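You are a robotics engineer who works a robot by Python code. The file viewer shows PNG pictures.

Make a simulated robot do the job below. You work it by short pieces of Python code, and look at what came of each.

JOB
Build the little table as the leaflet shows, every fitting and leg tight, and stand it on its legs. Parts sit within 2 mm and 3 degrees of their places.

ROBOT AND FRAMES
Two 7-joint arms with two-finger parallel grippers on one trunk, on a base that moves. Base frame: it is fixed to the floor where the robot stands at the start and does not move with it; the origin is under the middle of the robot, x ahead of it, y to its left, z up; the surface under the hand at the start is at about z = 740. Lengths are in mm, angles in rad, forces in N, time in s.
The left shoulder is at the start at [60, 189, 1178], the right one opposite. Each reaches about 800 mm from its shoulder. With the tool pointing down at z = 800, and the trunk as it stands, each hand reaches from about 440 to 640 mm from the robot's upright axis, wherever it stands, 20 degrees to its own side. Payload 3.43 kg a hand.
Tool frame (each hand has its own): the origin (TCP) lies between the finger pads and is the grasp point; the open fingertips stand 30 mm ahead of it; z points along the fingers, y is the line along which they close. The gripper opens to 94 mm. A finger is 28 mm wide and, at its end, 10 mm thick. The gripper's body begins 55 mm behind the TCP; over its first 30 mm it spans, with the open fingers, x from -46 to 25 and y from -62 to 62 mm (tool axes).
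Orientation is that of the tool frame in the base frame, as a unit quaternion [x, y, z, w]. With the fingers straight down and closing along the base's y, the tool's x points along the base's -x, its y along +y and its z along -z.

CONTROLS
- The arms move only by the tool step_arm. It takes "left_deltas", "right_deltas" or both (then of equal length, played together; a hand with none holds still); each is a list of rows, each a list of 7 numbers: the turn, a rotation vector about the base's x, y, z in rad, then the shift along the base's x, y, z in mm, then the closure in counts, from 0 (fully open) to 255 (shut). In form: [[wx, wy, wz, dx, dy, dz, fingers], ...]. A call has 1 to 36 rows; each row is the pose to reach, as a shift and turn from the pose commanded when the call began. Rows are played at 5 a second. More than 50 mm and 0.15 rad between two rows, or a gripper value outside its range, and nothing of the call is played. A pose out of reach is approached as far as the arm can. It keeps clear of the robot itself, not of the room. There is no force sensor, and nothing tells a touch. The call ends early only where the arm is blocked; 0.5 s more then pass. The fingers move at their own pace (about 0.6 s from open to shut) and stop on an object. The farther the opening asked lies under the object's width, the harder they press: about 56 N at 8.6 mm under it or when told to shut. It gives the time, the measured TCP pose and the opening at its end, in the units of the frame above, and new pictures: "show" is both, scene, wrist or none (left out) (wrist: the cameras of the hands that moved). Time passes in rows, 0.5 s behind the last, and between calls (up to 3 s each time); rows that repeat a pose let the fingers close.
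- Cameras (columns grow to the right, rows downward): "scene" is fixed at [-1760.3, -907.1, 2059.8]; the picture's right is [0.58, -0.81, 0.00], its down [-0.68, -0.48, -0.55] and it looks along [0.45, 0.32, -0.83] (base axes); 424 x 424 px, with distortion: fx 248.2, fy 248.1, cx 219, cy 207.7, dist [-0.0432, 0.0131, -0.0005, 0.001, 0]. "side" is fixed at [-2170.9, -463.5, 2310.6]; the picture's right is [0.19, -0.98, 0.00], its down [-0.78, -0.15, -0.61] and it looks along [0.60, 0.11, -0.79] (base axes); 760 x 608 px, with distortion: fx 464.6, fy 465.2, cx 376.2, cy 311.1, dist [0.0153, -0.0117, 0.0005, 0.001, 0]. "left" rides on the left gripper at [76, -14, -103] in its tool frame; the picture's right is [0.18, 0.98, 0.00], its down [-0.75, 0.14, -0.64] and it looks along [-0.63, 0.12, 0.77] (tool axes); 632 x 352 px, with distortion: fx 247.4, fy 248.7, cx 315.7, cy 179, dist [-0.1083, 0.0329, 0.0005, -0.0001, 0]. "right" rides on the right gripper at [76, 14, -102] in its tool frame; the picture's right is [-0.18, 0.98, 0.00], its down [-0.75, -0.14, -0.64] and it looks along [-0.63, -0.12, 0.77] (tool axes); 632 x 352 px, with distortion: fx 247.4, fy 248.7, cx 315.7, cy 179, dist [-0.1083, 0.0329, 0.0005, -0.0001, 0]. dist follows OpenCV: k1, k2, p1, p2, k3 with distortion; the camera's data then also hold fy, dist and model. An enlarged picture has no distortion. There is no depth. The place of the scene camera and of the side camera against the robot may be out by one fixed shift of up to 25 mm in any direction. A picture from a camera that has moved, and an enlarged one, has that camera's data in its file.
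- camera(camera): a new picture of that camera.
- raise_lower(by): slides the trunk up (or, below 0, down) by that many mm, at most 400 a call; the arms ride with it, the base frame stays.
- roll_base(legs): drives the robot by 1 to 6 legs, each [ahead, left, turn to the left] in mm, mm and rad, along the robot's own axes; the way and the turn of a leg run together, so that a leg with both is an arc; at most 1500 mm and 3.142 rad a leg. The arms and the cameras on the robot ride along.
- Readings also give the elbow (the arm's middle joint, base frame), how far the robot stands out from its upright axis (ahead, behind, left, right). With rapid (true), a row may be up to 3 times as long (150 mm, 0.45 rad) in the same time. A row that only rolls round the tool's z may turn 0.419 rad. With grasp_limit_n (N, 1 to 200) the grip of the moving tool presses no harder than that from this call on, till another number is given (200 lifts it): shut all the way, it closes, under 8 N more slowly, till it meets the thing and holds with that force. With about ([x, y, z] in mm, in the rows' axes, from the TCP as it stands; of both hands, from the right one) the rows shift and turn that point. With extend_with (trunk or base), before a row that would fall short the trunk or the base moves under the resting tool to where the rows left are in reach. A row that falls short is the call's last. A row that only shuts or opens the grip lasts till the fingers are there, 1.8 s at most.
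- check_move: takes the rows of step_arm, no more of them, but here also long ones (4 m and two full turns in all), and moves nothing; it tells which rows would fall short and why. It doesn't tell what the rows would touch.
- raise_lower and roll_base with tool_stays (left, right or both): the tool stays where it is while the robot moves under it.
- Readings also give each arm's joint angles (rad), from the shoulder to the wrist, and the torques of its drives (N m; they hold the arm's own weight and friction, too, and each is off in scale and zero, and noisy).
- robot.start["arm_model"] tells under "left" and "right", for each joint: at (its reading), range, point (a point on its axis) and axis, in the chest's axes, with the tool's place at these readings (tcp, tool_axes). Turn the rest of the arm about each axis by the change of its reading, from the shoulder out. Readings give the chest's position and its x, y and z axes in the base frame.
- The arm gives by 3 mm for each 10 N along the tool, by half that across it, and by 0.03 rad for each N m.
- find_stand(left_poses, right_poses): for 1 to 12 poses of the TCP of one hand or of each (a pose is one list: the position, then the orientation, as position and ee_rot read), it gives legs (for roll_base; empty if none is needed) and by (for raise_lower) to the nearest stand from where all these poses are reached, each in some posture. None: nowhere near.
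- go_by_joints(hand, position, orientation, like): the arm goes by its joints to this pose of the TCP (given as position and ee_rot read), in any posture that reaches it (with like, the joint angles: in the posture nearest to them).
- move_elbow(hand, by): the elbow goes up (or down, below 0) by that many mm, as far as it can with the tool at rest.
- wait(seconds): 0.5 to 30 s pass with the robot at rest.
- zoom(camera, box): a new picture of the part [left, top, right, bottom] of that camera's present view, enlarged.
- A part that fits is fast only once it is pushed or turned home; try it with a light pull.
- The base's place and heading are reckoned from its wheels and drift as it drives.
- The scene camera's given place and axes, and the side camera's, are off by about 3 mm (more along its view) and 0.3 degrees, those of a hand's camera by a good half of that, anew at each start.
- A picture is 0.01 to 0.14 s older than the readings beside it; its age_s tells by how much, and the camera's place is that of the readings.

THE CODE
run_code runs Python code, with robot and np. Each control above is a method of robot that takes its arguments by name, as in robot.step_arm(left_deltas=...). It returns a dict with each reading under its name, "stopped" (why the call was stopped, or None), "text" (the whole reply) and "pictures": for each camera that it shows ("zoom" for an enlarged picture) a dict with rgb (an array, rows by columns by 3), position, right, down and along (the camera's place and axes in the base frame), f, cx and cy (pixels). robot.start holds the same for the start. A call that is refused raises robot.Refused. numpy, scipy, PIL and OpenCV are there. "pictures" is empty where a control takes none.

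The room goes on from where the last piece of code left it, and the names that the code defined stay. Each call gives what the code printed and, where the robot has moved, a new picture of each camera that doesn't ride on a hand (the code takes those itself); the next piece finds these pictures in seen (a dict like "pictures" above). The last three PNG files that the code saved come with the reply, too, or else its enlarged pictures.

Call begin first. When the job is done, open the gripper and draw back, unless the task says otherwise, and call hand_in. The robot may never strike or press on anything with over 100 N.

Request:
begin()

```text
The code runs in /workdir/runs/start0.
clock: 0.0
left_position: [410.4, -52.4, 1058.1]
left_ee_rot: [0.0, 1.0, 0.001, 0.0]
left_grip_width: 94.2
left_joint angles: [-0.602, 0.466, 0.229, 1.609, 0.0, 0.838, 0.602]
left_joint torques: [0.3, -15.25, -6.92, -4.72, 0.08, 0.15, -0.02]
left_elbow: [224.3, 76.1, 1420.6]
right_position: [349.2, -391.1, 1024.1]
right_ee_rot: [-0.001, 1.0, 0.0, 0.0]
right_grip_width: 94.1
right_joint angles: [0.609, 0.33, 0.297, 1.93, 0.0, 0.583, -0.611]
right_joint torques: [0.03, -11.22, -7.31, -3.54, 0.04, 0.04, 0.06]
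right_elbow: [198.6, -288.4, 1438.2]
trunk travel left (down, up): [-750.0, 240.0]
robot x, y, heading: [1.2, 1.0, -0.001]
stands out: [465.0, 257.0, 279.0, 453.0]
chest position: [1.2, -2.3, 1178.3]
chest axes: [[1.0, 0.0, -0.0013], [0.0, 1.0, 0.0013], [0.0013, -0.0013, 1.0]]
at 0 s; pictures: scene, side
```

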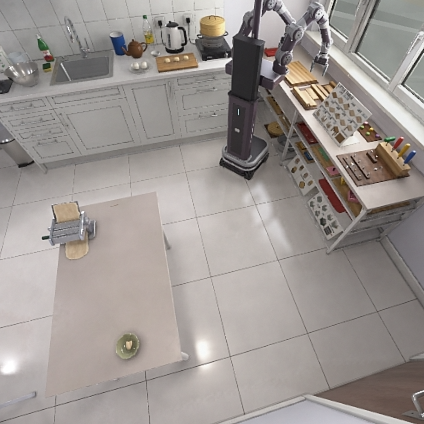

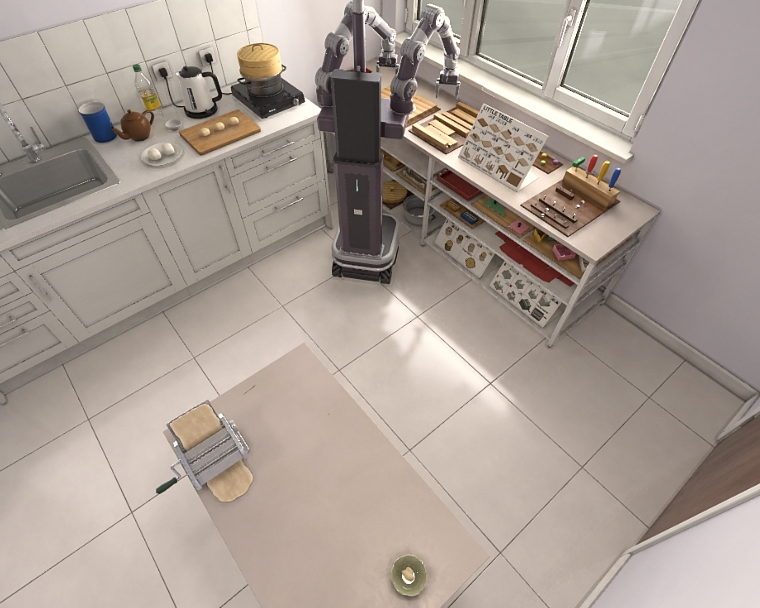

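```python
from PIL import Image
import json
def sv(p,name,scale=1):
    im=Image.fromarray(np.asarray(p['rgb']).astype(np.uint8))
    if scale!=1: im=im.resize((int(im.width*scale),int(im.height*scale)),Image.LANCZOS)
    im.save(name)
print(robot.start.keys())
print(robot.start['arm_model'])
r=robot.zoom(camera='side',box=[440,85,570,200]); print(r['text']); sv(r['pictures']['zoom'],'z1.png')
r=robot.camera(camera='left'); print(r['text']);sv(r['pictures']['left'],'l.png',2); print({k:v for k,v in r['pictures']['left'].items() if k!='rgb'})
r=robot.camera(camera='right'); sv(r['pictures']['right'],'r.png',2)
```

```text
dict_keys(['stopped', 'text', 'clock', 'left_position', 'left_ee_rot', 'left_grip_width', 'left_joint angles', 'left_joint torques', 'left_elbow', 'right_position', 'right_ee_rot', 'right_grip_width', 'right_joint angles', 'right_joint torques', 'right_elbow', 'trunk travel left (down, up)', 'robot x, y, heading', 'stands out', 'chest position', 'chest axes', 'pictures', 'arm_model'])
{'left': {'at': [-0.60214, 0.4653, 0.22916, 1.60902, -0.00017, 0.83758, 0.60231], 'range': [[-2.25147, 2.25147], [-0.31416, 2.70526], [-0.45379, 1.65806], [0.03491, 2.56563], [-2.86234, 2.86234], [-2.00713, 0.95993], [-3.00197, 3.00197]], 'point': [[58.5, 190.2, -99.8], [58.4, 190.3, 0.2], [116.9, 150.2, 142.3], [222.5, 77.7, 242.3], [294.7, 28.0, 210.3], [407.5, -49.6, 87.6], [407.6, -49.7, 17.6]], 'axis': [[-0.0013, 0.0013, 1.0], [0.5665, 0.8241, -0.0003], [0.5665, 0.8241, -0.0003], [0.5665, 0.8241, -0.0003], [-0.6135, 0.422, 0.6675], [0.5666, 0.824, -0.0001], [-0.0019, 0.0014, 1.0]], 'slides': [False, False, False, False, False, False, False], 'tcp': [407.9, -49.9, -117.4], 'tool_axes': [[-1.0, 0.0, -0.0019], [0.0, 1.0, -0.0014], [0.0019, -0.0014, -1.0]]}, 'right': {'at':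 [0.60982, 0.33074, 0.29653, 1.93016, 0.0, 0.58364, -0.60999], 'range': [[-2.25147, 2.25147], [-0.31416, 2.70526], [-0.45379, 1.65806], [0.03491, 2.56563], [-2.86234, 2.86234], [-2.00713, 0.95993], [-3.00197, 3.00197]], 'point': [[58.5, -187.5, -99.3], [58.4, -187.3, 0.7], [100.5, -216.7, 151.0], [199.7, -286.0, 259.4], [262.6, -329.9, 206.5], [346.0, -388.2, 53.2], [346.1, -388.3, -16.8]], 'axis': [[0.0013, -0.0013, -1.0], [0.5727, 0.8198, -0.0003], [0.5727, 0.8198, -0.0003], [0.5727, 0.8198, -0.0003], [0.4533, -0.3169, -0.8331], [0.5727, 0.8197, -0.0002], [0.0018, -0.0015, -1.0]], 'slides': [False, False, False, False, False, False, False], 'tcp': [346.4, -388.5, -151.8], 'tool_axes': [[-1.0, -0.0002, -0.0018], [-0.0002, 1.0, -0.0015], [0.0018, -0.0015, -1.0]]}}
5.29 times; it has an f, cx and cy of its own
taken
{'position': array([ 334.6,  -68.8, 1160.8]), 'right': array([-0.1843,  0.9829,  0.002 ]), 'down': array([0.7542, 0.1402, 0.6414]), 'along': array([ 0.6302,  0.1197, -0.7672]), 'f': 247.4, 'cx': 315.7, 'cy': 179.0, 'fy': 248.7, 'dist': array([-1.083e-01,  3.290e-02,  5.000e-04, -1.000e-04,  0.000e+00]), 'model': 'radial', 'age_s': 0.049}
at 0 s; pictures: z1.png, l.png, r.png
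```

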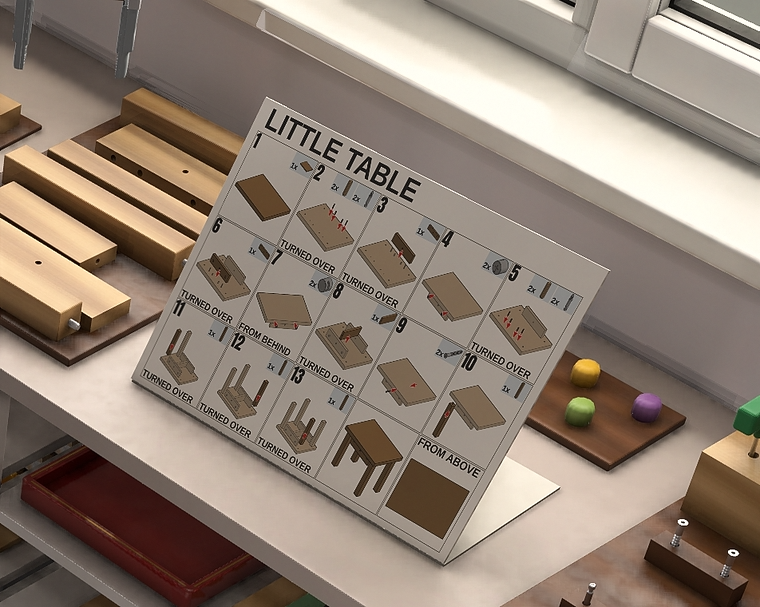

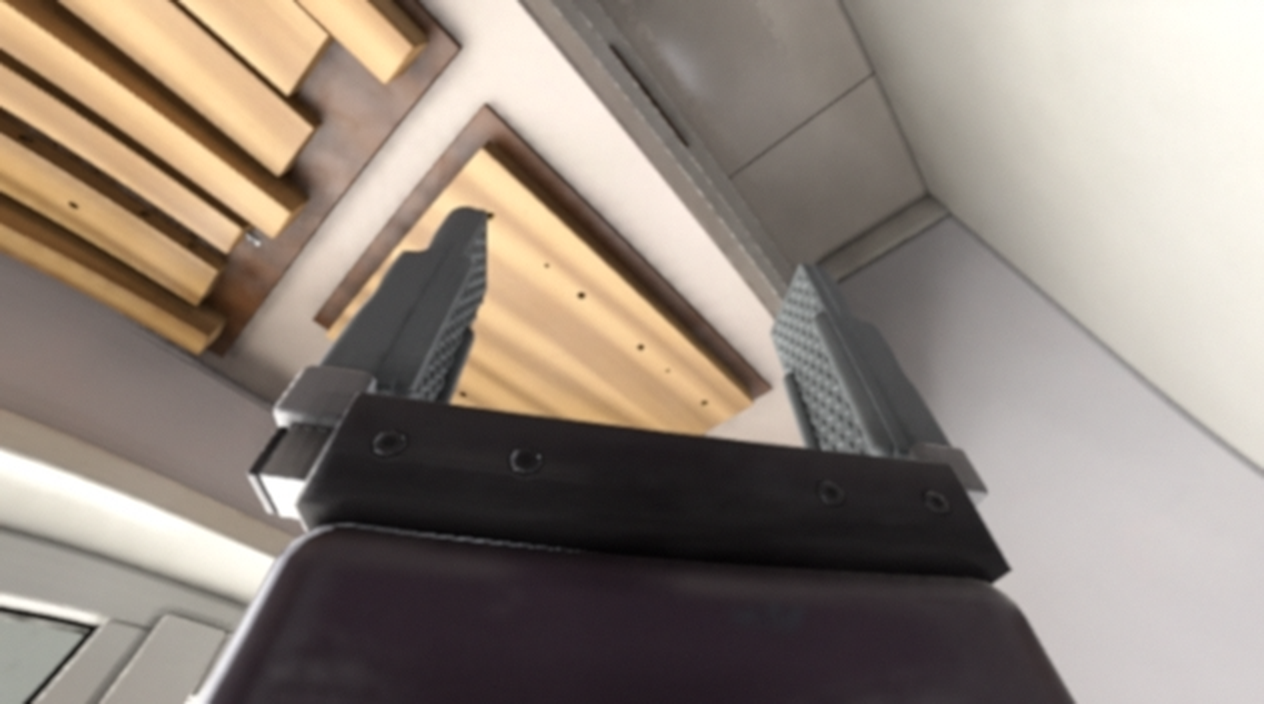

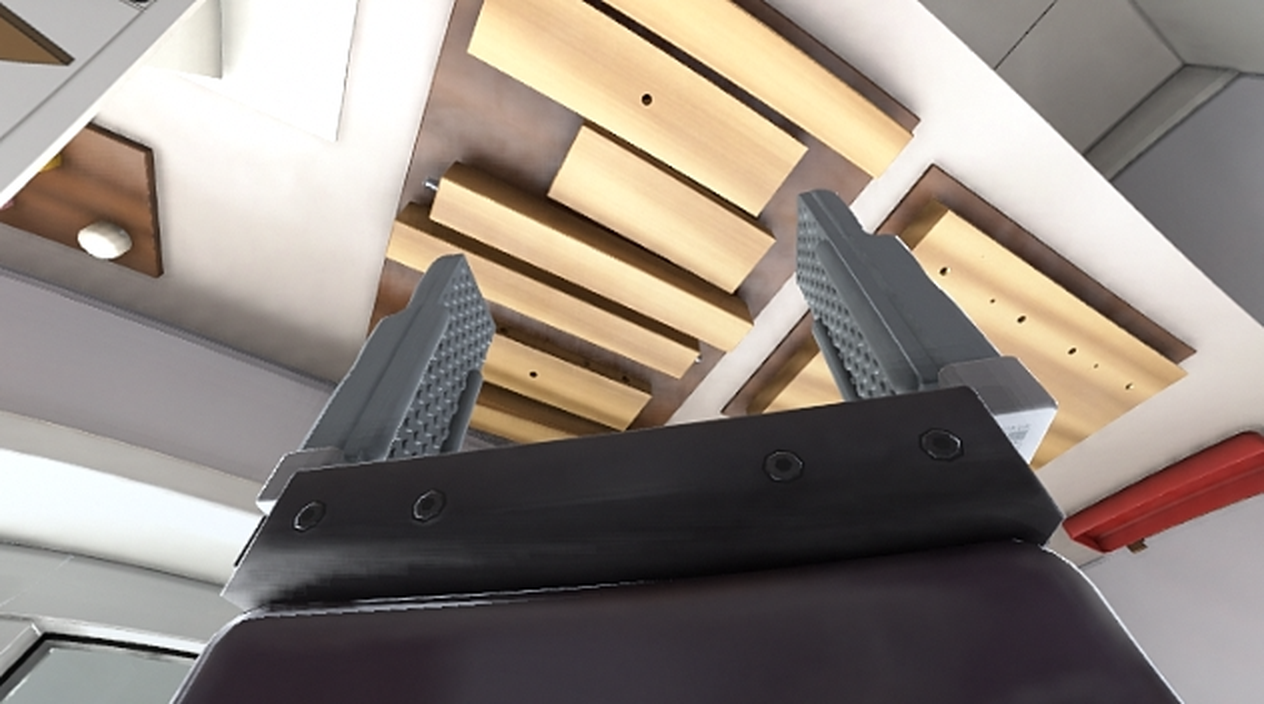

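```python
r=robot.zoom(camera='side',box=[510,140,640,244]); sv(r['pictures']['zoom'],'z1.png',1.5)
r=robot.zoom(camera='side',box=[365,60,495,164]); sv(r['pictures']['zoom'],'z2.png',1.5)
r=robot.zoom(camera='side',box=[300,0,680,304]); sv(r['pictures']['zoom'],'z3.png',1.5)
print({k:v for k,v in r['pictures']['zoom'].items() if k!='rgb'})
```

```text
{'position': array([-2170.9,  -463.5,  2310.6]), 'right': array([ 0.1853, -0.9827,  0.    ]), 'down': array([-0.777 , -0.1465, -0.6122]), 'along': array([ 0.6016,  0.1135, -0.7907]), 'f': 931.6, 'cx': 153.6, 'cy': 620.8, 'age_s': 0.105}
at 0 s; pictures: z1.png, z2.png, z3.png
```

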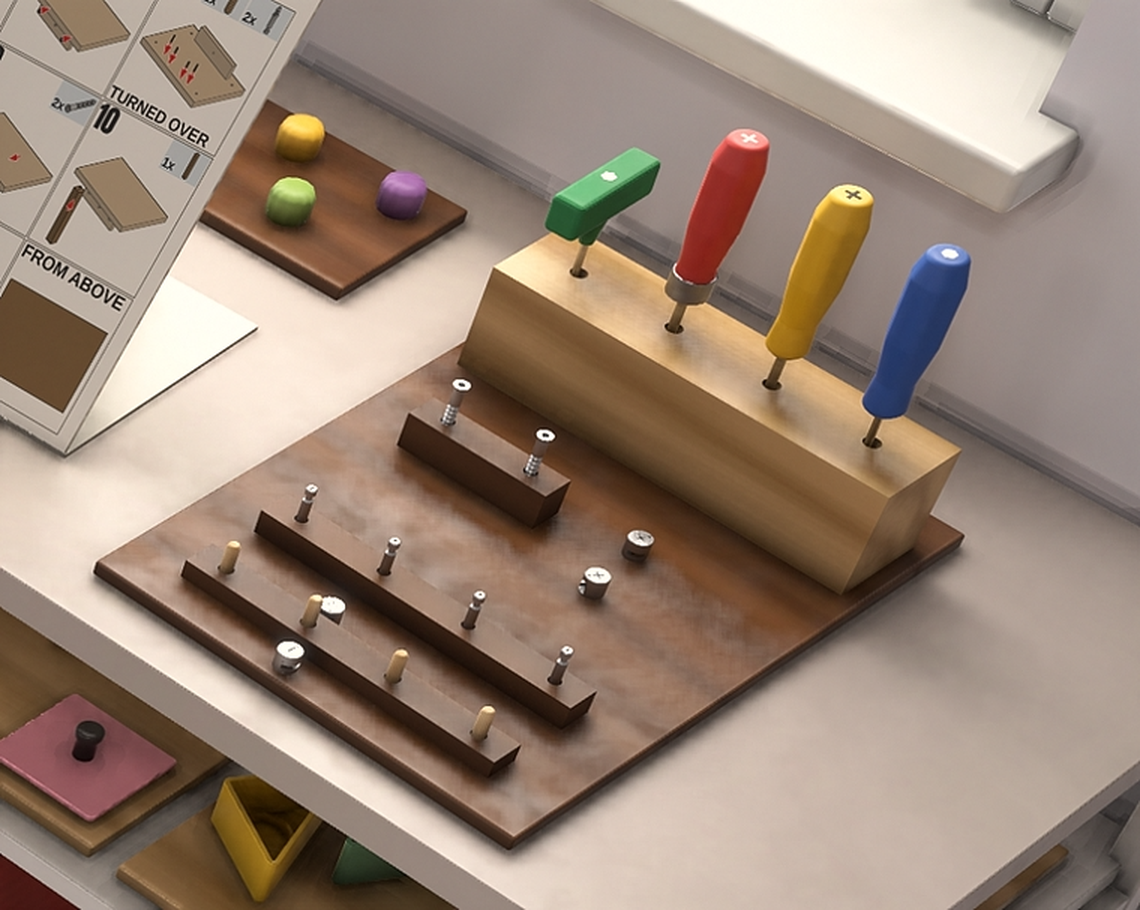

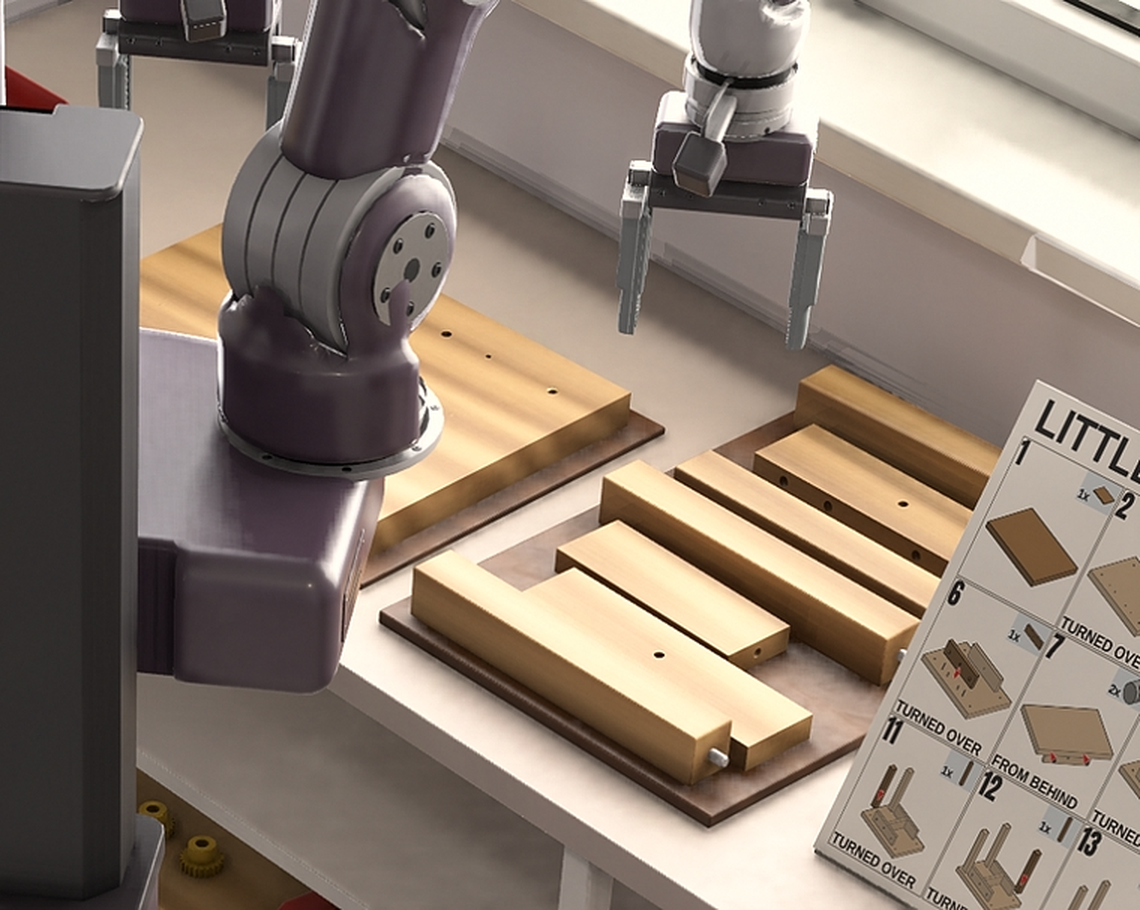

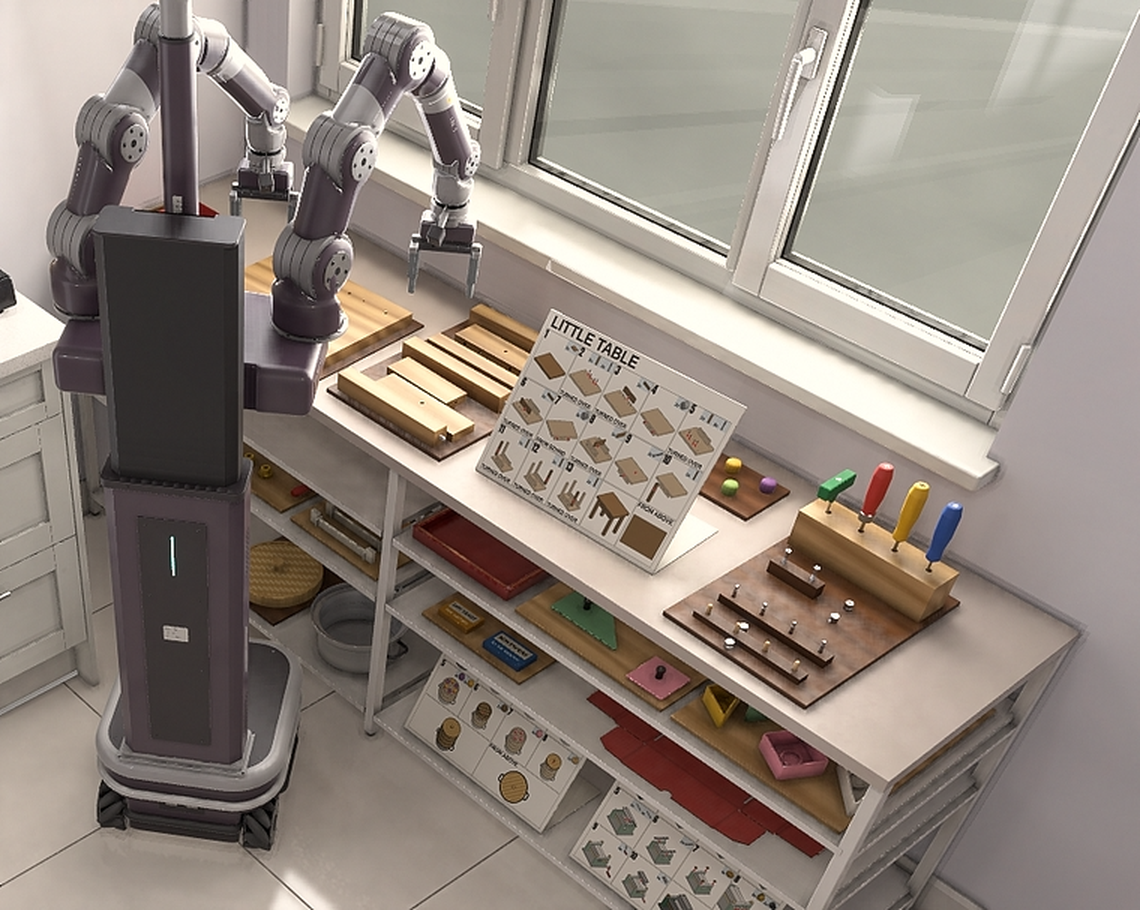

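```python
import cv2
from scipy.spatial.transform import Rotation as Rot
np.set_printoptions(precision=2,suppress=True,linewidth=160)
def cam_of(p):
    c={k:(np.array(v,float) if k in('position','right','down','along','dist') else v) for k,v in p.items() if k!='rgb'}
    return c
def ray(p,u,v):
    f=p['f'];fy=p.get('fy',f) or f
    d=p.get('dist',None)
    if d is not None and np.any(np.array(d)!=0):
        K=np.array([[f,0,p['cx']],[0,fy,p['cy']],[0,0,1.]])
        x,y=cv2.undistortPointsIter(np.array([[[u,v]]],float),K,np.array(d,float),None,None,(3,100,1e-9))[0,0]
    else:
        x=(u-p['cx'])/f;y=(v-p['cy'])/fy
    r=np.array(p['right'])*x+np.array(p['down'])*y+np.array(p['along'])
    return np.array(p['position'],float),r/np.linalg.norm(r)
def bp(p,u,v,z):
    o,r=ray(p,u,v); return o+r*(z-o[2])/r[2]
def proj(p,X):
    X=np.atleast_2d(np.array(X,float))-np.array(p['position'])
    x=X@np.array(p['right']);y=X@np.array(p['down']);z=X@np.array(p['along'])
    x=x/z;y=y/z
    d=p.get('dist',None);f=p['f'];fy=p.get('fy',f) or f
    if d is not None:
        k1,k2,p1,p2,k3=d;r2=x*x+y*y;s=1+k1*r2+k2*r2**2+k3*r2**3
        x,y=x*s+2*p1*x*y+p2*(r2+2*x*x),y*s+p1*(r2+2*y*y)+2*p2*x*y
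    o=np.stack([f*x+p['cx'],fy*y+p['cy']],1)
    return o[0] if len(o)==1 else o
def tri(obs):
    A=np.zeros((3,3));b=np.zeros(3);L=[]
    for p,u,v in obs:
        o,r=ray(p,u,v);M=np.eye(3)-np.outer(r,r);A+=M;b+=M@o;L.append((o,M))
    X=np.linalg.solve(A,b)
    return X,[round(float(np.linalg.norm(M@(X-o))),2) for o,M in L]
Z3=r['pictures']['zoom']
for n,(u,v) in dict(front_right=(885,788),back_right=(1083,630),front_a=(313,405),front_b=(400,468),fit_fl=(665,610),fit_fr=(806,707),fit_br=(959,602),leaf_l=(478,472),leaf_r=(654,572),parts_fl=(328,390),parts_fr=(440,461),top_br=(424,324)).items():
    print(n,bp(Z3,u/1.5,v/1.5,740))
S=robot.start['pictures']['side']
for n,(u,v) in dict(counter_corner=(318,112),counter_b=(0,250)).items(): print(n,bp(S,u,v,900))
for n,(u,v) in dict(cab_floor=(330,228),cab_floor2=(0,400),benchleg=(423,245),benchleg2=(550,346)).items(): print(n,bp(S,u,v,0))
r=robot.zoom(camera='side',box=[455,95,555,195]); sv(r['pictures']['zoom'],'z1.png',2)
r=robot.zoom(camera='scene',box=[200,0,330,130]); sv(r['pictures']['zoom'],'z2.png',2)
```

```text
front_right [ -513.87 -1179.42   740.  ]
back_right [  -67.69 -1547.14   740.  ]
front_a [ 366.91 -153.46  740.  ]
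front_b [ 184.96 -349.15  740.  ]
fit_fl [-146.4  -846.38  740.  ]
fit_fr [ -350.56 -1070.84   740.  ]
fit_br [  -29.9  -1348.71   740.  ]
leaf_l [ 199.59 -496.75  740.  ]
leaf_r [ -44.4  -827.38  740.  ]
parts_fl [ 426.34 -175.25  740.  ]
parts_fr [ 222.02 -422.14  740.  ]
top_br [ 717.43 -340.74  740.  ]
counter_corner [256.14 334.04 900.  ]
counter_b [-1070.97  1376.38   900.  ]
cab_floor [277.37 341.58   0.  ]
cab_floor2 [-1395.82  1776.17     0.  ]
benchleg [ 227.89 -347.28    0.  ]
benchleg2 [ -478.6  -1192.49     0.  ]
at 0 s; pictures: z1.png, z2.png
```

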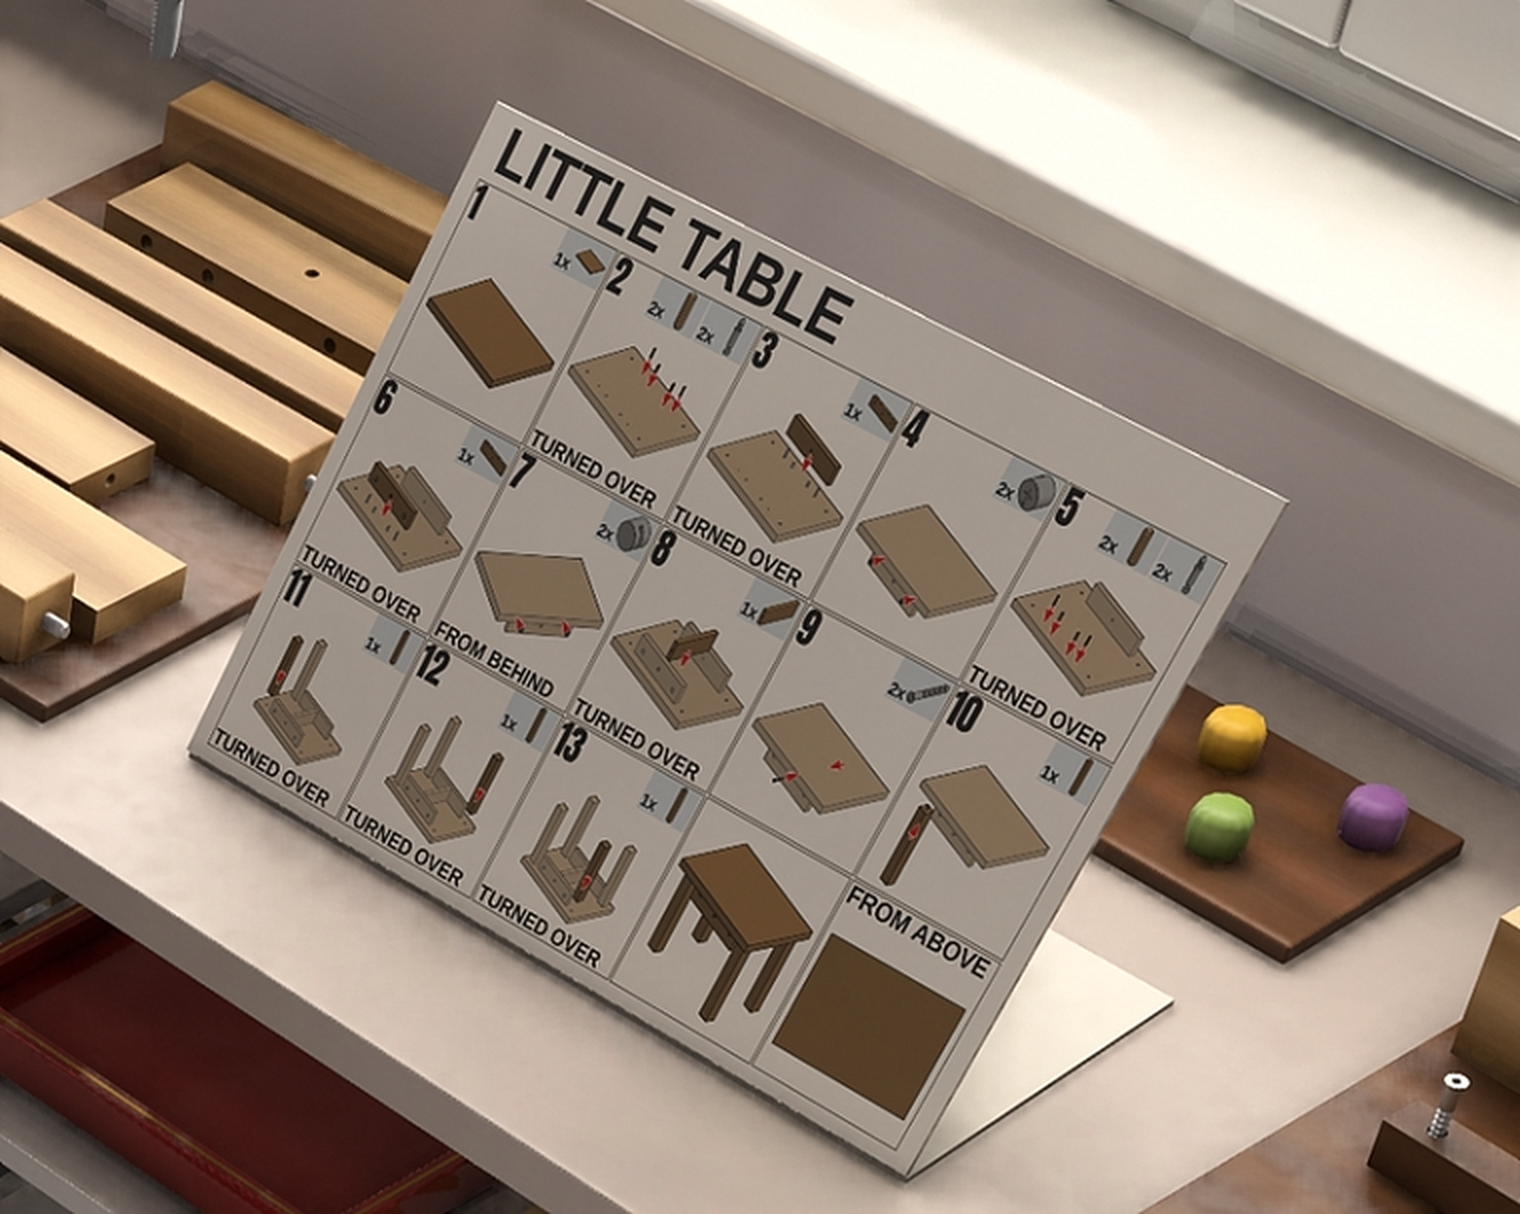

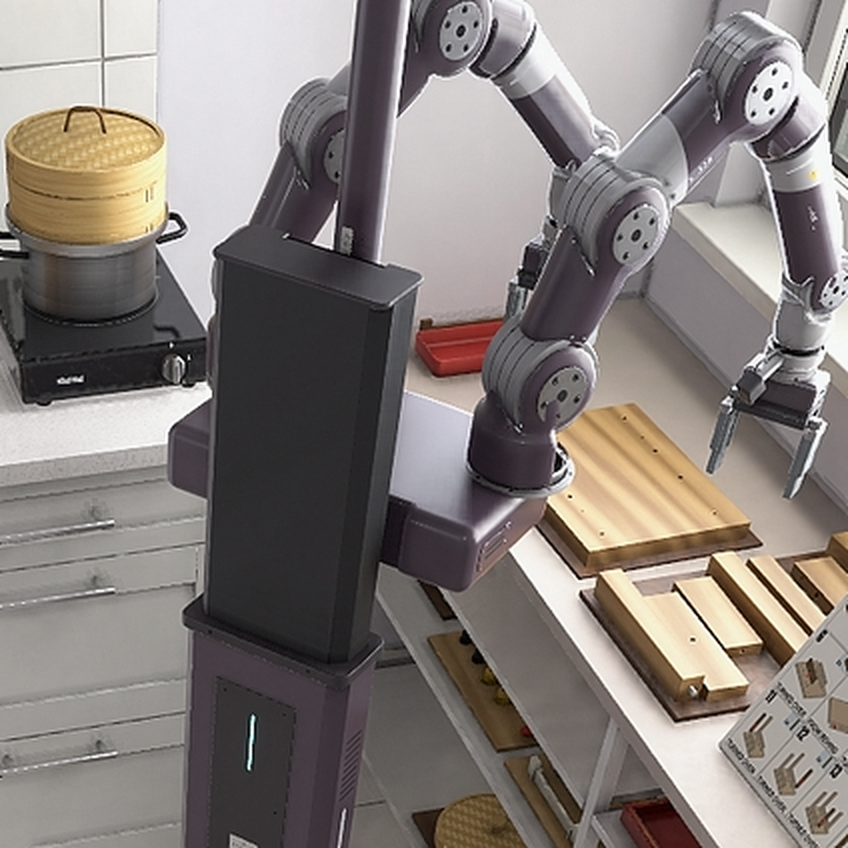

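```python
import time, os
print(os.getcwd())
TH=-0.709
RB=Rot.from_euler('z',TH).as_matrix()   # bench frame -> base frame
def toB(p): return RB.T@np.array(p,float)
def fromB(p): return RB@np.array(p,float)
t=time.time()
r=robot.roll_base(legs=[[0,0,TH]]); print(r['text']); print(time.time()-t)
a=robot.camera(camera='left');sv(a['pictures']['left'],'l.png',2)
a=robot.camera(camera='right');sv(a['pictures']['right'],'r.png',2)
print(time.time()-t)
```

```text
/workdir/runs/start0
clock: 2.1
left_position: [280.7, -303.5, 1059.2]
left_ee_rot: [0.341, 0.94, 0.003, -0.001]
left_grip_width: 94.2
left_joint angles: [-0.602, 0.466, 0.229, 1.607, -0.002, 0.841, 0.602]
left_joint torques: [0.78, -15.33, -6.91, -4.56, 0.12, 0.1, -0.06]
left_elbow: [220.2, -86.2, 1421.8]
right_position: [16.6, -523.7, 1022.6]
right_ee_rot: [0.341, 0.94, 0.001, 0.0]
right_grip_width: 94.1
right_joint angles: [0.609, 0.332, 0.297, 1.93, 0.002, 0.585, -0.611]
right_joint torques: [-0.79, -11.09, -7.24, -2.96, -0.05, 0.03, 0.05]
right_elbow: [-27.3, -348.4, 1436.2]
trunk travel left (down, up): [-750.0, 240.0]
robot x, y, heading: [3.1, -0.1, -0.691]
stands out: [465.0, 264.0, 278.0, 454.0]
chest position: [-0.4, -3.1, 1177.3]
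chest axes: [[0.7686, -0.6398, -0.001], [0.6398, 0.7686, 0.0019], [-0.0004, -0.0021, 1.0]]
1.6611475944519043
4.325956583023071
at 2 s; pictures: scene, side, l.png, r.png
```

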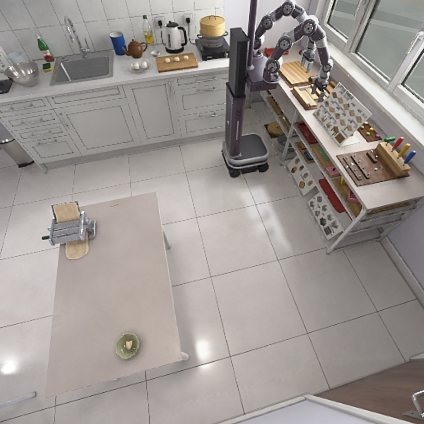

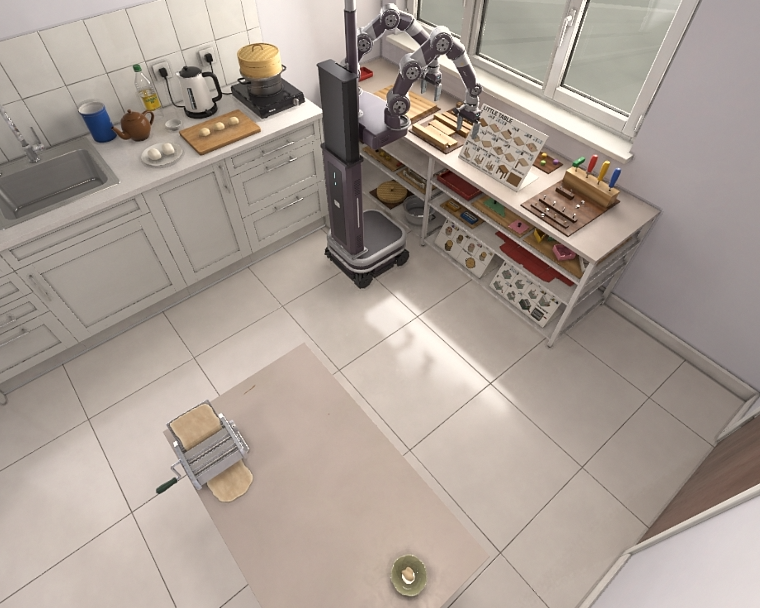

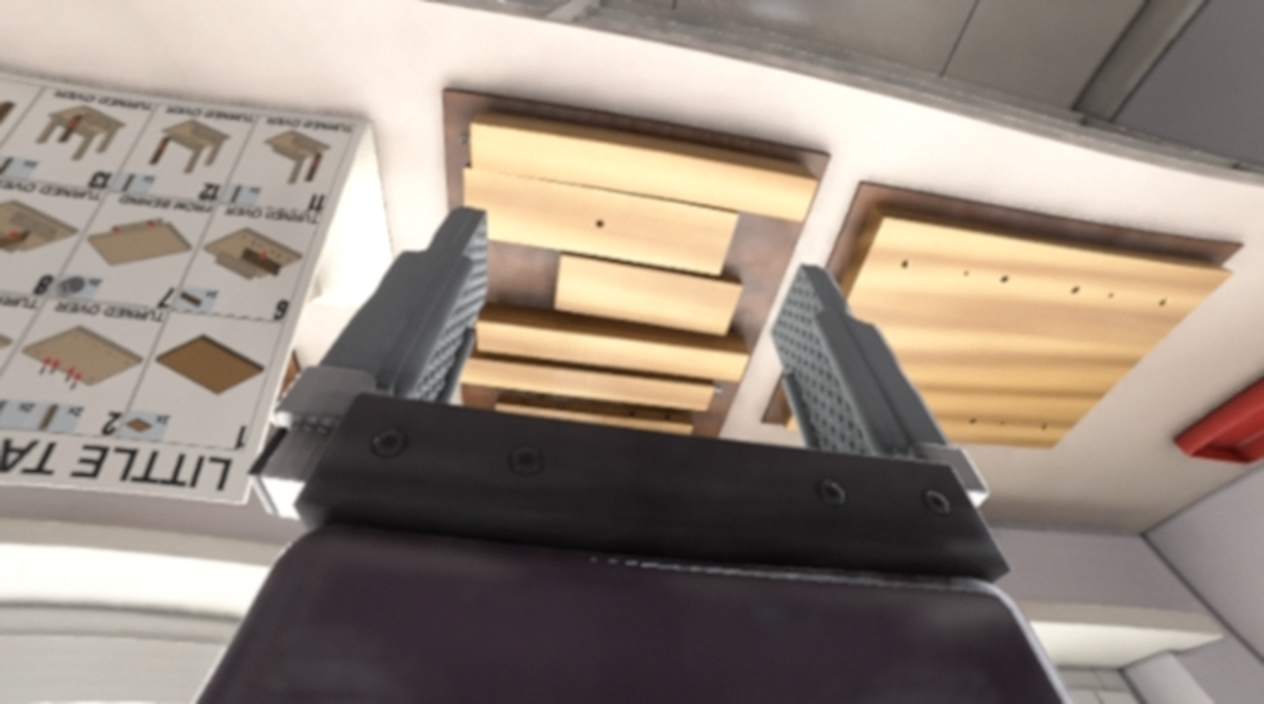

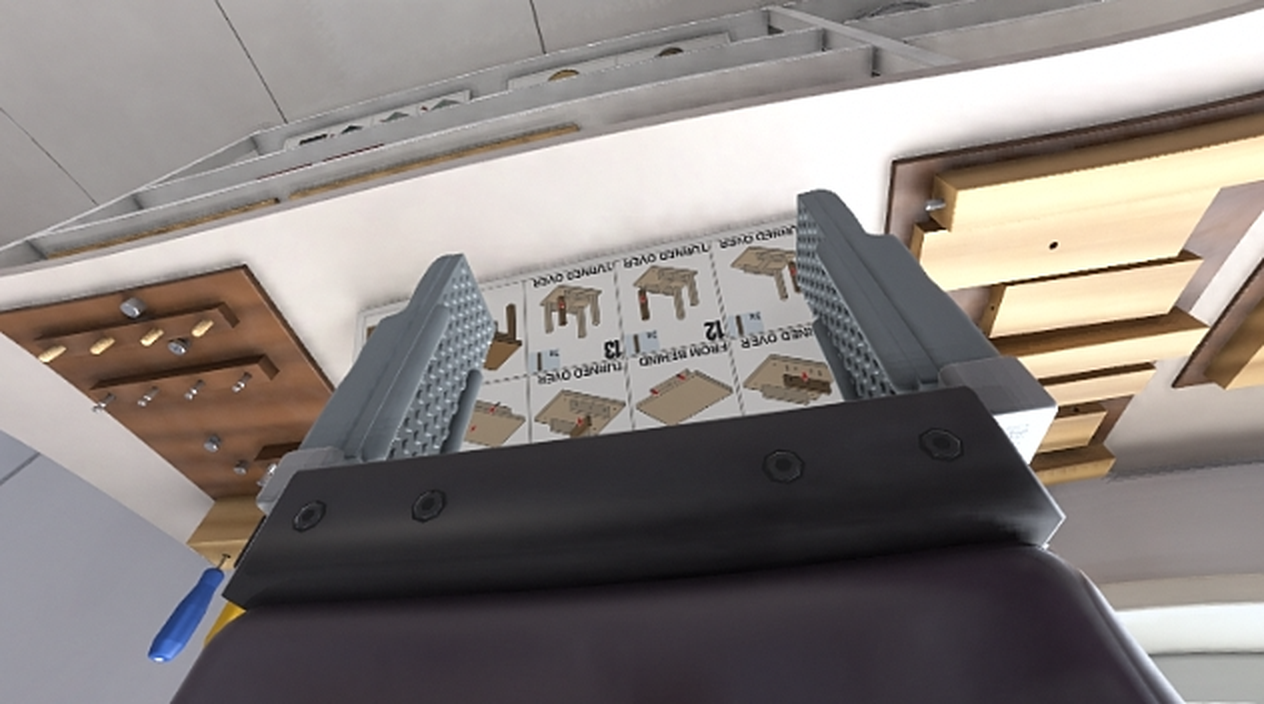

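```python
lib=r'''
import numpy as np, cv2, time
from PIL import Image, ImageDraw
from scipy.spatial.transform import Rotation as Rot
def rv(v): return Rot.from_rotvec(np.array(v,float)).as_matrix()
def lg(R): return Rot.from_matrix(R).as_rotvec()
def Rx(a): return rv([np.radians(a),0,0])
def Ry(a): return rv([0,np.radians(a),0])
def Rz(a): return rv([0,0,np.radians(a)])
def A(*a): return np.array(a[0] if len(a)==1 else a,float)
def unit(v): v=np.array(v,float); return v/np.linalg.norm(v)
DOWN=np.array([[-1,0,0],[0,1,0],[0,0,-1.]])
def D(yaw=0,pitch=0,roll=0):
    # yaw about z; pitch>0 tips the fingers away from the camera side (ahead at yaw 0)
    return Rz(yaw)@Ry(-pitch)@Rx(roll)@DOWN
try: ST
except NameError:
    ST={};CMD={};GR={'left':0,'right':0}
L='left';R_='right'
def upd(r):
    for k,v in r.items():
        if k not in('pictures','text'): ST[k]=v
    return r
def P(h): return RB.T@A(ST[h+'_position'])
def Q(h): return RB.T@Rot.from_quat(ST[h+'_ee_rot']).as_matrix()
def W(h): return ST[h+'_grip_width']
def J(h): return A(ST[h+'_joint angles'])
def TQ(h): return A(ST[h+'_joint torques'])
def sync(h=None):
    for k in ([h] if h else [L,R_]): CMD[k]=(P(k),Q(k))
def basepose():
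    x,y,t=ST['robot x, y, heading']; p=RB.T@A(x,y,0); return A(p[0],p[1],t-TH)
def stat(h=None):
    for k in ([h] if h else [L,R_]):
        print(k,'p',P(k),'err',P(k)-CMD[k][0],'rerr',np.degrees(lg(Q(k)@CMD[k][1].T)),'w',W(k),'q',J(k))
    if not h: print('base',basepose(),'chest z',ST['chest position'][2],'t',ST['clock'])
def cnt(w): return float(np.clip(255*(1-w/94.),0,255))
def rows_of(h,poses):
    p0,R0=CMD[h]; out=[]
    for p,R,g in poses:
        out.append([float(x) for x in list(RB@lg(R@R0.T))+list(RB@(p-p0))]+[float(g)])
    return out
def interp(p0,R0,p1,R1,step,astep,nmin=1):
    w=lg(R1@R0.T); n=max(nmin,int(np.ceil(max(np.linalg.norm(p1-p0)/step,np.linalg.norm(w)/astep)-1e-9)))
    return [(p0+(p1-p0)*i/n,rv(w*i/n)@R0) for i in range(1,n+1)]
class Stop(Exception): pass
def play(seqs,soft=False,**kw):
    # seqs: {hand:[(p,R,g),...]}
    n=max(len(s) for s in seqs.values())
    seqs={h:list(s)+[s[-1]]*(n-len(s)) for h,s in seqs.items()}
    for i in range(0,n,36):
        a={h+'_deltas':rows_of(h,s[i:i+36]) for h,s in seqs.items()}
        r=upd(robot.step_arm(**a,**kw))
        for h,s in seqs.items():
            p,R,g=s[i:i+36][-1]; CMD[h]=(p.copy(),R.copy()); GR[h]=g
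        if r['stopped']:
            print('STOPPED:',r['stopped'])
            for h in seqs: sync(h)
            if soft: return r
            raise Stop(r['text'])
    return r
def path(h,wps,step=35,astep=0.13,g=None):
    p0,R0=CMD[h]; g=GR[h] if g is None else g; s=[]
    for w in wps:
        p1=p0 if w[0] is None else A(w[0]); R1=R0 if w[1] is None else w[1]
        st=w[2] if len(w)>2 else step
        s+=[(p,R,g) for p,R in interp(p0,R0,p1,R1,st,astep)]; p0,R0=p1,R1
    return s
def mv(h,p=None,R=None,step=35,astep=0.13,g=None,hold=0,**kw):
    s=path(h,[(p,R)],step,astep,g); s+=[s[-1]]*hold
    return play({h:s},**kw)
def mvs(h,wps,step=35,astep=0.13,g=None,hold=0,**kw):
    s=path(h,wps,step,astep,g); s+=[s[-1]]*hold
    return play({h:s},**kw)
def rel(h,d,**kw): return mv(h,CMD[h][0]+A(d),**kw)
def grip(h,w,n=None,hold=2):
    kw={} if n is None else dict(grasp_limit_n=n)
    p,R=CMD[h]; play({h:[(p,R,cnt(w))]*hold},**kw); return W(h)
def fine(h,p,R,it=2,tol=0.15,**kw):
    p=A(p); mv(h,p,R,hold=1,**kw)
    for i in range(it):
        e=p-P(h); w=lg(R@Q(h).T)
        if np.linalg.norm(e)<tol and np.linalg.norm(w)<0.002: break
        if np.linalg.norm(e)>6: print('fine: big error',e); break
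        mv(h,CMD[h][0]+e,rv(w)@CMD[h][1],hold=1)
def chk(h,wps):
    s=[];p0,R0=CMD[h]
    for w in wps:
        p0=p0 if w[0] is None else A(w[0]); R0=R0 if w[1] is None else w[1]; s.append((p0,R0,GR[h]))
    return robot.check_move(**{h+'_deltas':rows_of(h,s)})['text']
def lift(by,**kw):
    r=upd(robot.raise_lower(by=by,**kw)); sync()
    if r['stopped']: print('STOPPED',r['stopped'])
    return r
def drive(u,v,th=0,**kw):
    b=basepose(); d=Rz(-np.degrees(b[2]))@A(u-b[0],v-b[1],0); dt=th-b[2]
    if abs(dt)>0.05:
        d=Rz(-np.degrees(th))@A(u-b[0],v-b[1],0); legs=[[0,0,float(dt)],[float(d[0]),float(d[1]),0]]
    else:
        d=Rz(-np.degrees(dt/2))@d; legs=[[float(d[0]),float(d[1]),float(dt)]]
    r=upd(robot.roll_base(legs=legs,**kw)); sync()
    if r['stopped']: print('STOPPED',r['stopped'])
    return r
def gbj(h,p,R,like=None):
    kw={} if like is None else dict(like=[float(x) for x in like])
    r=upd(robot.go_by_joints(hand=h,position=list(map(float,RB@A(p))),orientation=list(map(float,Rot.from_matrix(RB@R).as_quat())),**kw)); sync(h)
    if r['stopped']: print('STOPPED',r['stopped'])
    return r
def wait(s=0.5): return upd(robot.wait(seconds=s))
# cameras (all in the bench frame)
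CAM0={L:(A(76,-14,-103),A(0.1843,0.9829,0),A(-0.7542,0.1414,-0.6414),A(-0.6304,0.1182,0.7672)),R_:(A(76,14,-102),A(-0.1843,0.9829,0),A(-0.7542,-0.1414,-0.6414),A(-0.6304,-0.1182,0.7672))}
try: CAL
except NameError: CAL={L:np.zeros(6),R_:np.zeros(6)}
def wrap(p,h,flip=None):
    c=dict(p); c['rgb']=np.asarray(p['rgb']).astype(np.uint8)
    for k in('position','right','down','along'): c[k]=RB.T@A(p[k])
    c['h']=h
    if h in(L,R_):
        c['tp']=P(h);c['tR']=Q(h)
    if flip is None: flip=h in(L,R_)
    if flip:
        Hh,Ww=c['rgb'].shape[:2]; c['rgb']=c['rgb'][::-1,::-1].copy(); c['right']=-c['right'];c['down']=-c['down'];c['cx']=Ww-1-c['cx'];c['cy']=Hh-1-c['cy']
        if c.get('dist') is not None: c['dist']=A(c['dist'])*A(1,1,-1,-1,1)
    c['flip']=flip
    c['raw']={k:c[k].copy() for k in('position','right','down','along')}
    return recal(c)
def recal(c,cal=None):
    h=c['h']
    if h not in(L,R_): return c
    c=dict(c); x=CAL[h] if cal is None else cal; T=c['tR']; M=T@rv(x[3:6])@T.T
    c['position']=c['raw']['position']+T@x[:3]
    for k in('right','down','along'): c[k]=M@c['raw'][k]
    return c
try: LAST
except NameError: LAST={}
def shot(h,name=None,scale=2):
    r=robot.camera(camera=h); c=wrap(r['pictures'][h],h); LAST[h]=c
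    if name: sv(c,name,scale)
    return c
def handcam(h):
    if h not in (L,R_): 
        return wrap(robot.start['pictures'][h],h)
    o,r,d,a=CAM0[h];T=Q(h)
    return dict(position=P(h)+T@o,right=T@r,down=T@d,along=T@a,f=247.4,fy=248.7,cx=315.7,cy=179.,dist=A(-0.1083,0.0329,0.0005,-0.0001,0))
SZ={L:(632,352),R_:(632,352),'side':(760,608),'scene':(424,424)}
def zoomat(h,X,mag=6,name=None,scale=1):
    u,v=proj(handcam(h),X); Ww,Hh=SZ[h]; w=Ww/mag;hh=Hh/mag
    l=float(np.clip(u-w/2,0,Ww-w));t=float(np.clip(v-hh/2,0,Hh-hh))
    r=robot.zoom(camera=h,box=[int(round(l)),int(round(t)),int(round(l+w)),int(round(t+hh))]); c=wrap(r['pictures']['zoom'],h)
    if name: sv(c,name,scale)
    return c
def sheet(ims,name,cols=2,scale=1):
    ims=[i['rgb'] if isinstance(i,dict) else np.asarray(i) for i in ims]
    hh=max(i.shape[0] for i in ims);ww=max(i.shape[1] for i in ims);rows=(len(ims)+cols-1)//cols
    o=np.zeros((rows*hh,cols*ww,3),np.uint8)
    for k,i in enumerate(ims): o[k//cols*hh:k//cols*hh+i.shape[0],k%cols*ww:k%cols*ww+i.shape[1]]=i
    sv(dict(rgb=o),name,scale)
'''
open('lib.py','w').write(lib); exec(lib)
wait(); sync(); stat()
print(chk(R_,[(A(400,-450,1000),D(0,50))]))
for n,(u,v) in dict(a=(550,309),b=(745,404)).items():
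    for z in (950,1000,1050): print(n,toB(bp(Z3,u/1.5,v/1.5,z)))
```

```text
left p [ 410.67  -47.46 1059.2 ] err [0. 0. 0.] rerr [0. 0. 0.] w 94.2 q [-0.6   0.47  0.23  1.61  0.    0.84  0.6 ]
right p [ 353.64 -386.62 1022.6 ] err [0. 0. 0.] rerr [0. 0. 0.] w 94.1 q [ 0.61  0.33  0.3   1.93  0.    0.58 -0.61]
base [2.42 1.94 0.02] chest z 1177.3 t 2.6
every row is in reach
a [ 705.89 -164.39  950.  ]
a [ 630.49 -223.22 1000.  ]
a [ 555.09 -282.05 1050.  ]
b [ 736.36 -597.48  950.  ]
b [ 659.84 -640.39 1000.  ]
b [ 583.32 -683.3  1050.  ]
at 3 s; pictures: scene, side
```

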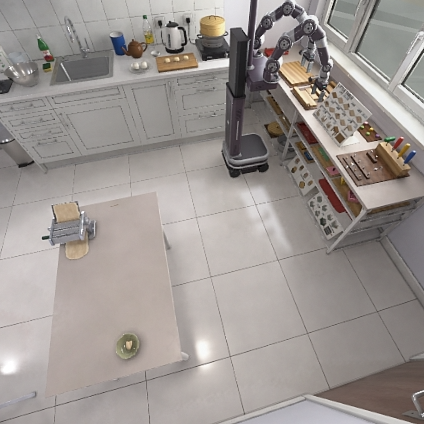

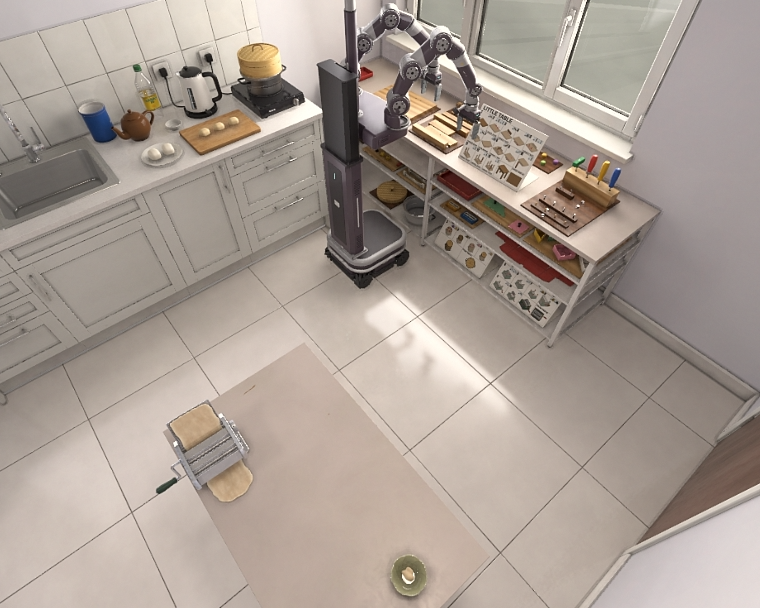

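```python
mv(R_,A(400,-450,1050),D(0,50)); stat(R_)
c=shot(R_,'r.png')
LF0=A(475,-247,742);LFx=A(30,-409,0);LFy=A(133,8,273)
def lf(a,b): return LF0+LFx*a+LFy*b
def panel(i):
    row=i//5;col=i%5
    return lf(0.025+0.95*(col+0.5)/5,0.03+0.85*(2-row+0.5)/3)
zs=[zoomat(R_,panel(i),5.5) for i in (1,2)]
sheet(zs,'z1.png',1,1.5)
```

```text
right p [ 398.35 -448.27 1048.9 ] err [-1.65  1.73 -1.1 ] rerr [ 0.02 -0.23  0.04] w 94.1 q [ 0.98 -0.06  1.05  1.6   1.62  0.69 -2.4 ]
at 5 s; pictures: scene, side, r.png, z1.png
```

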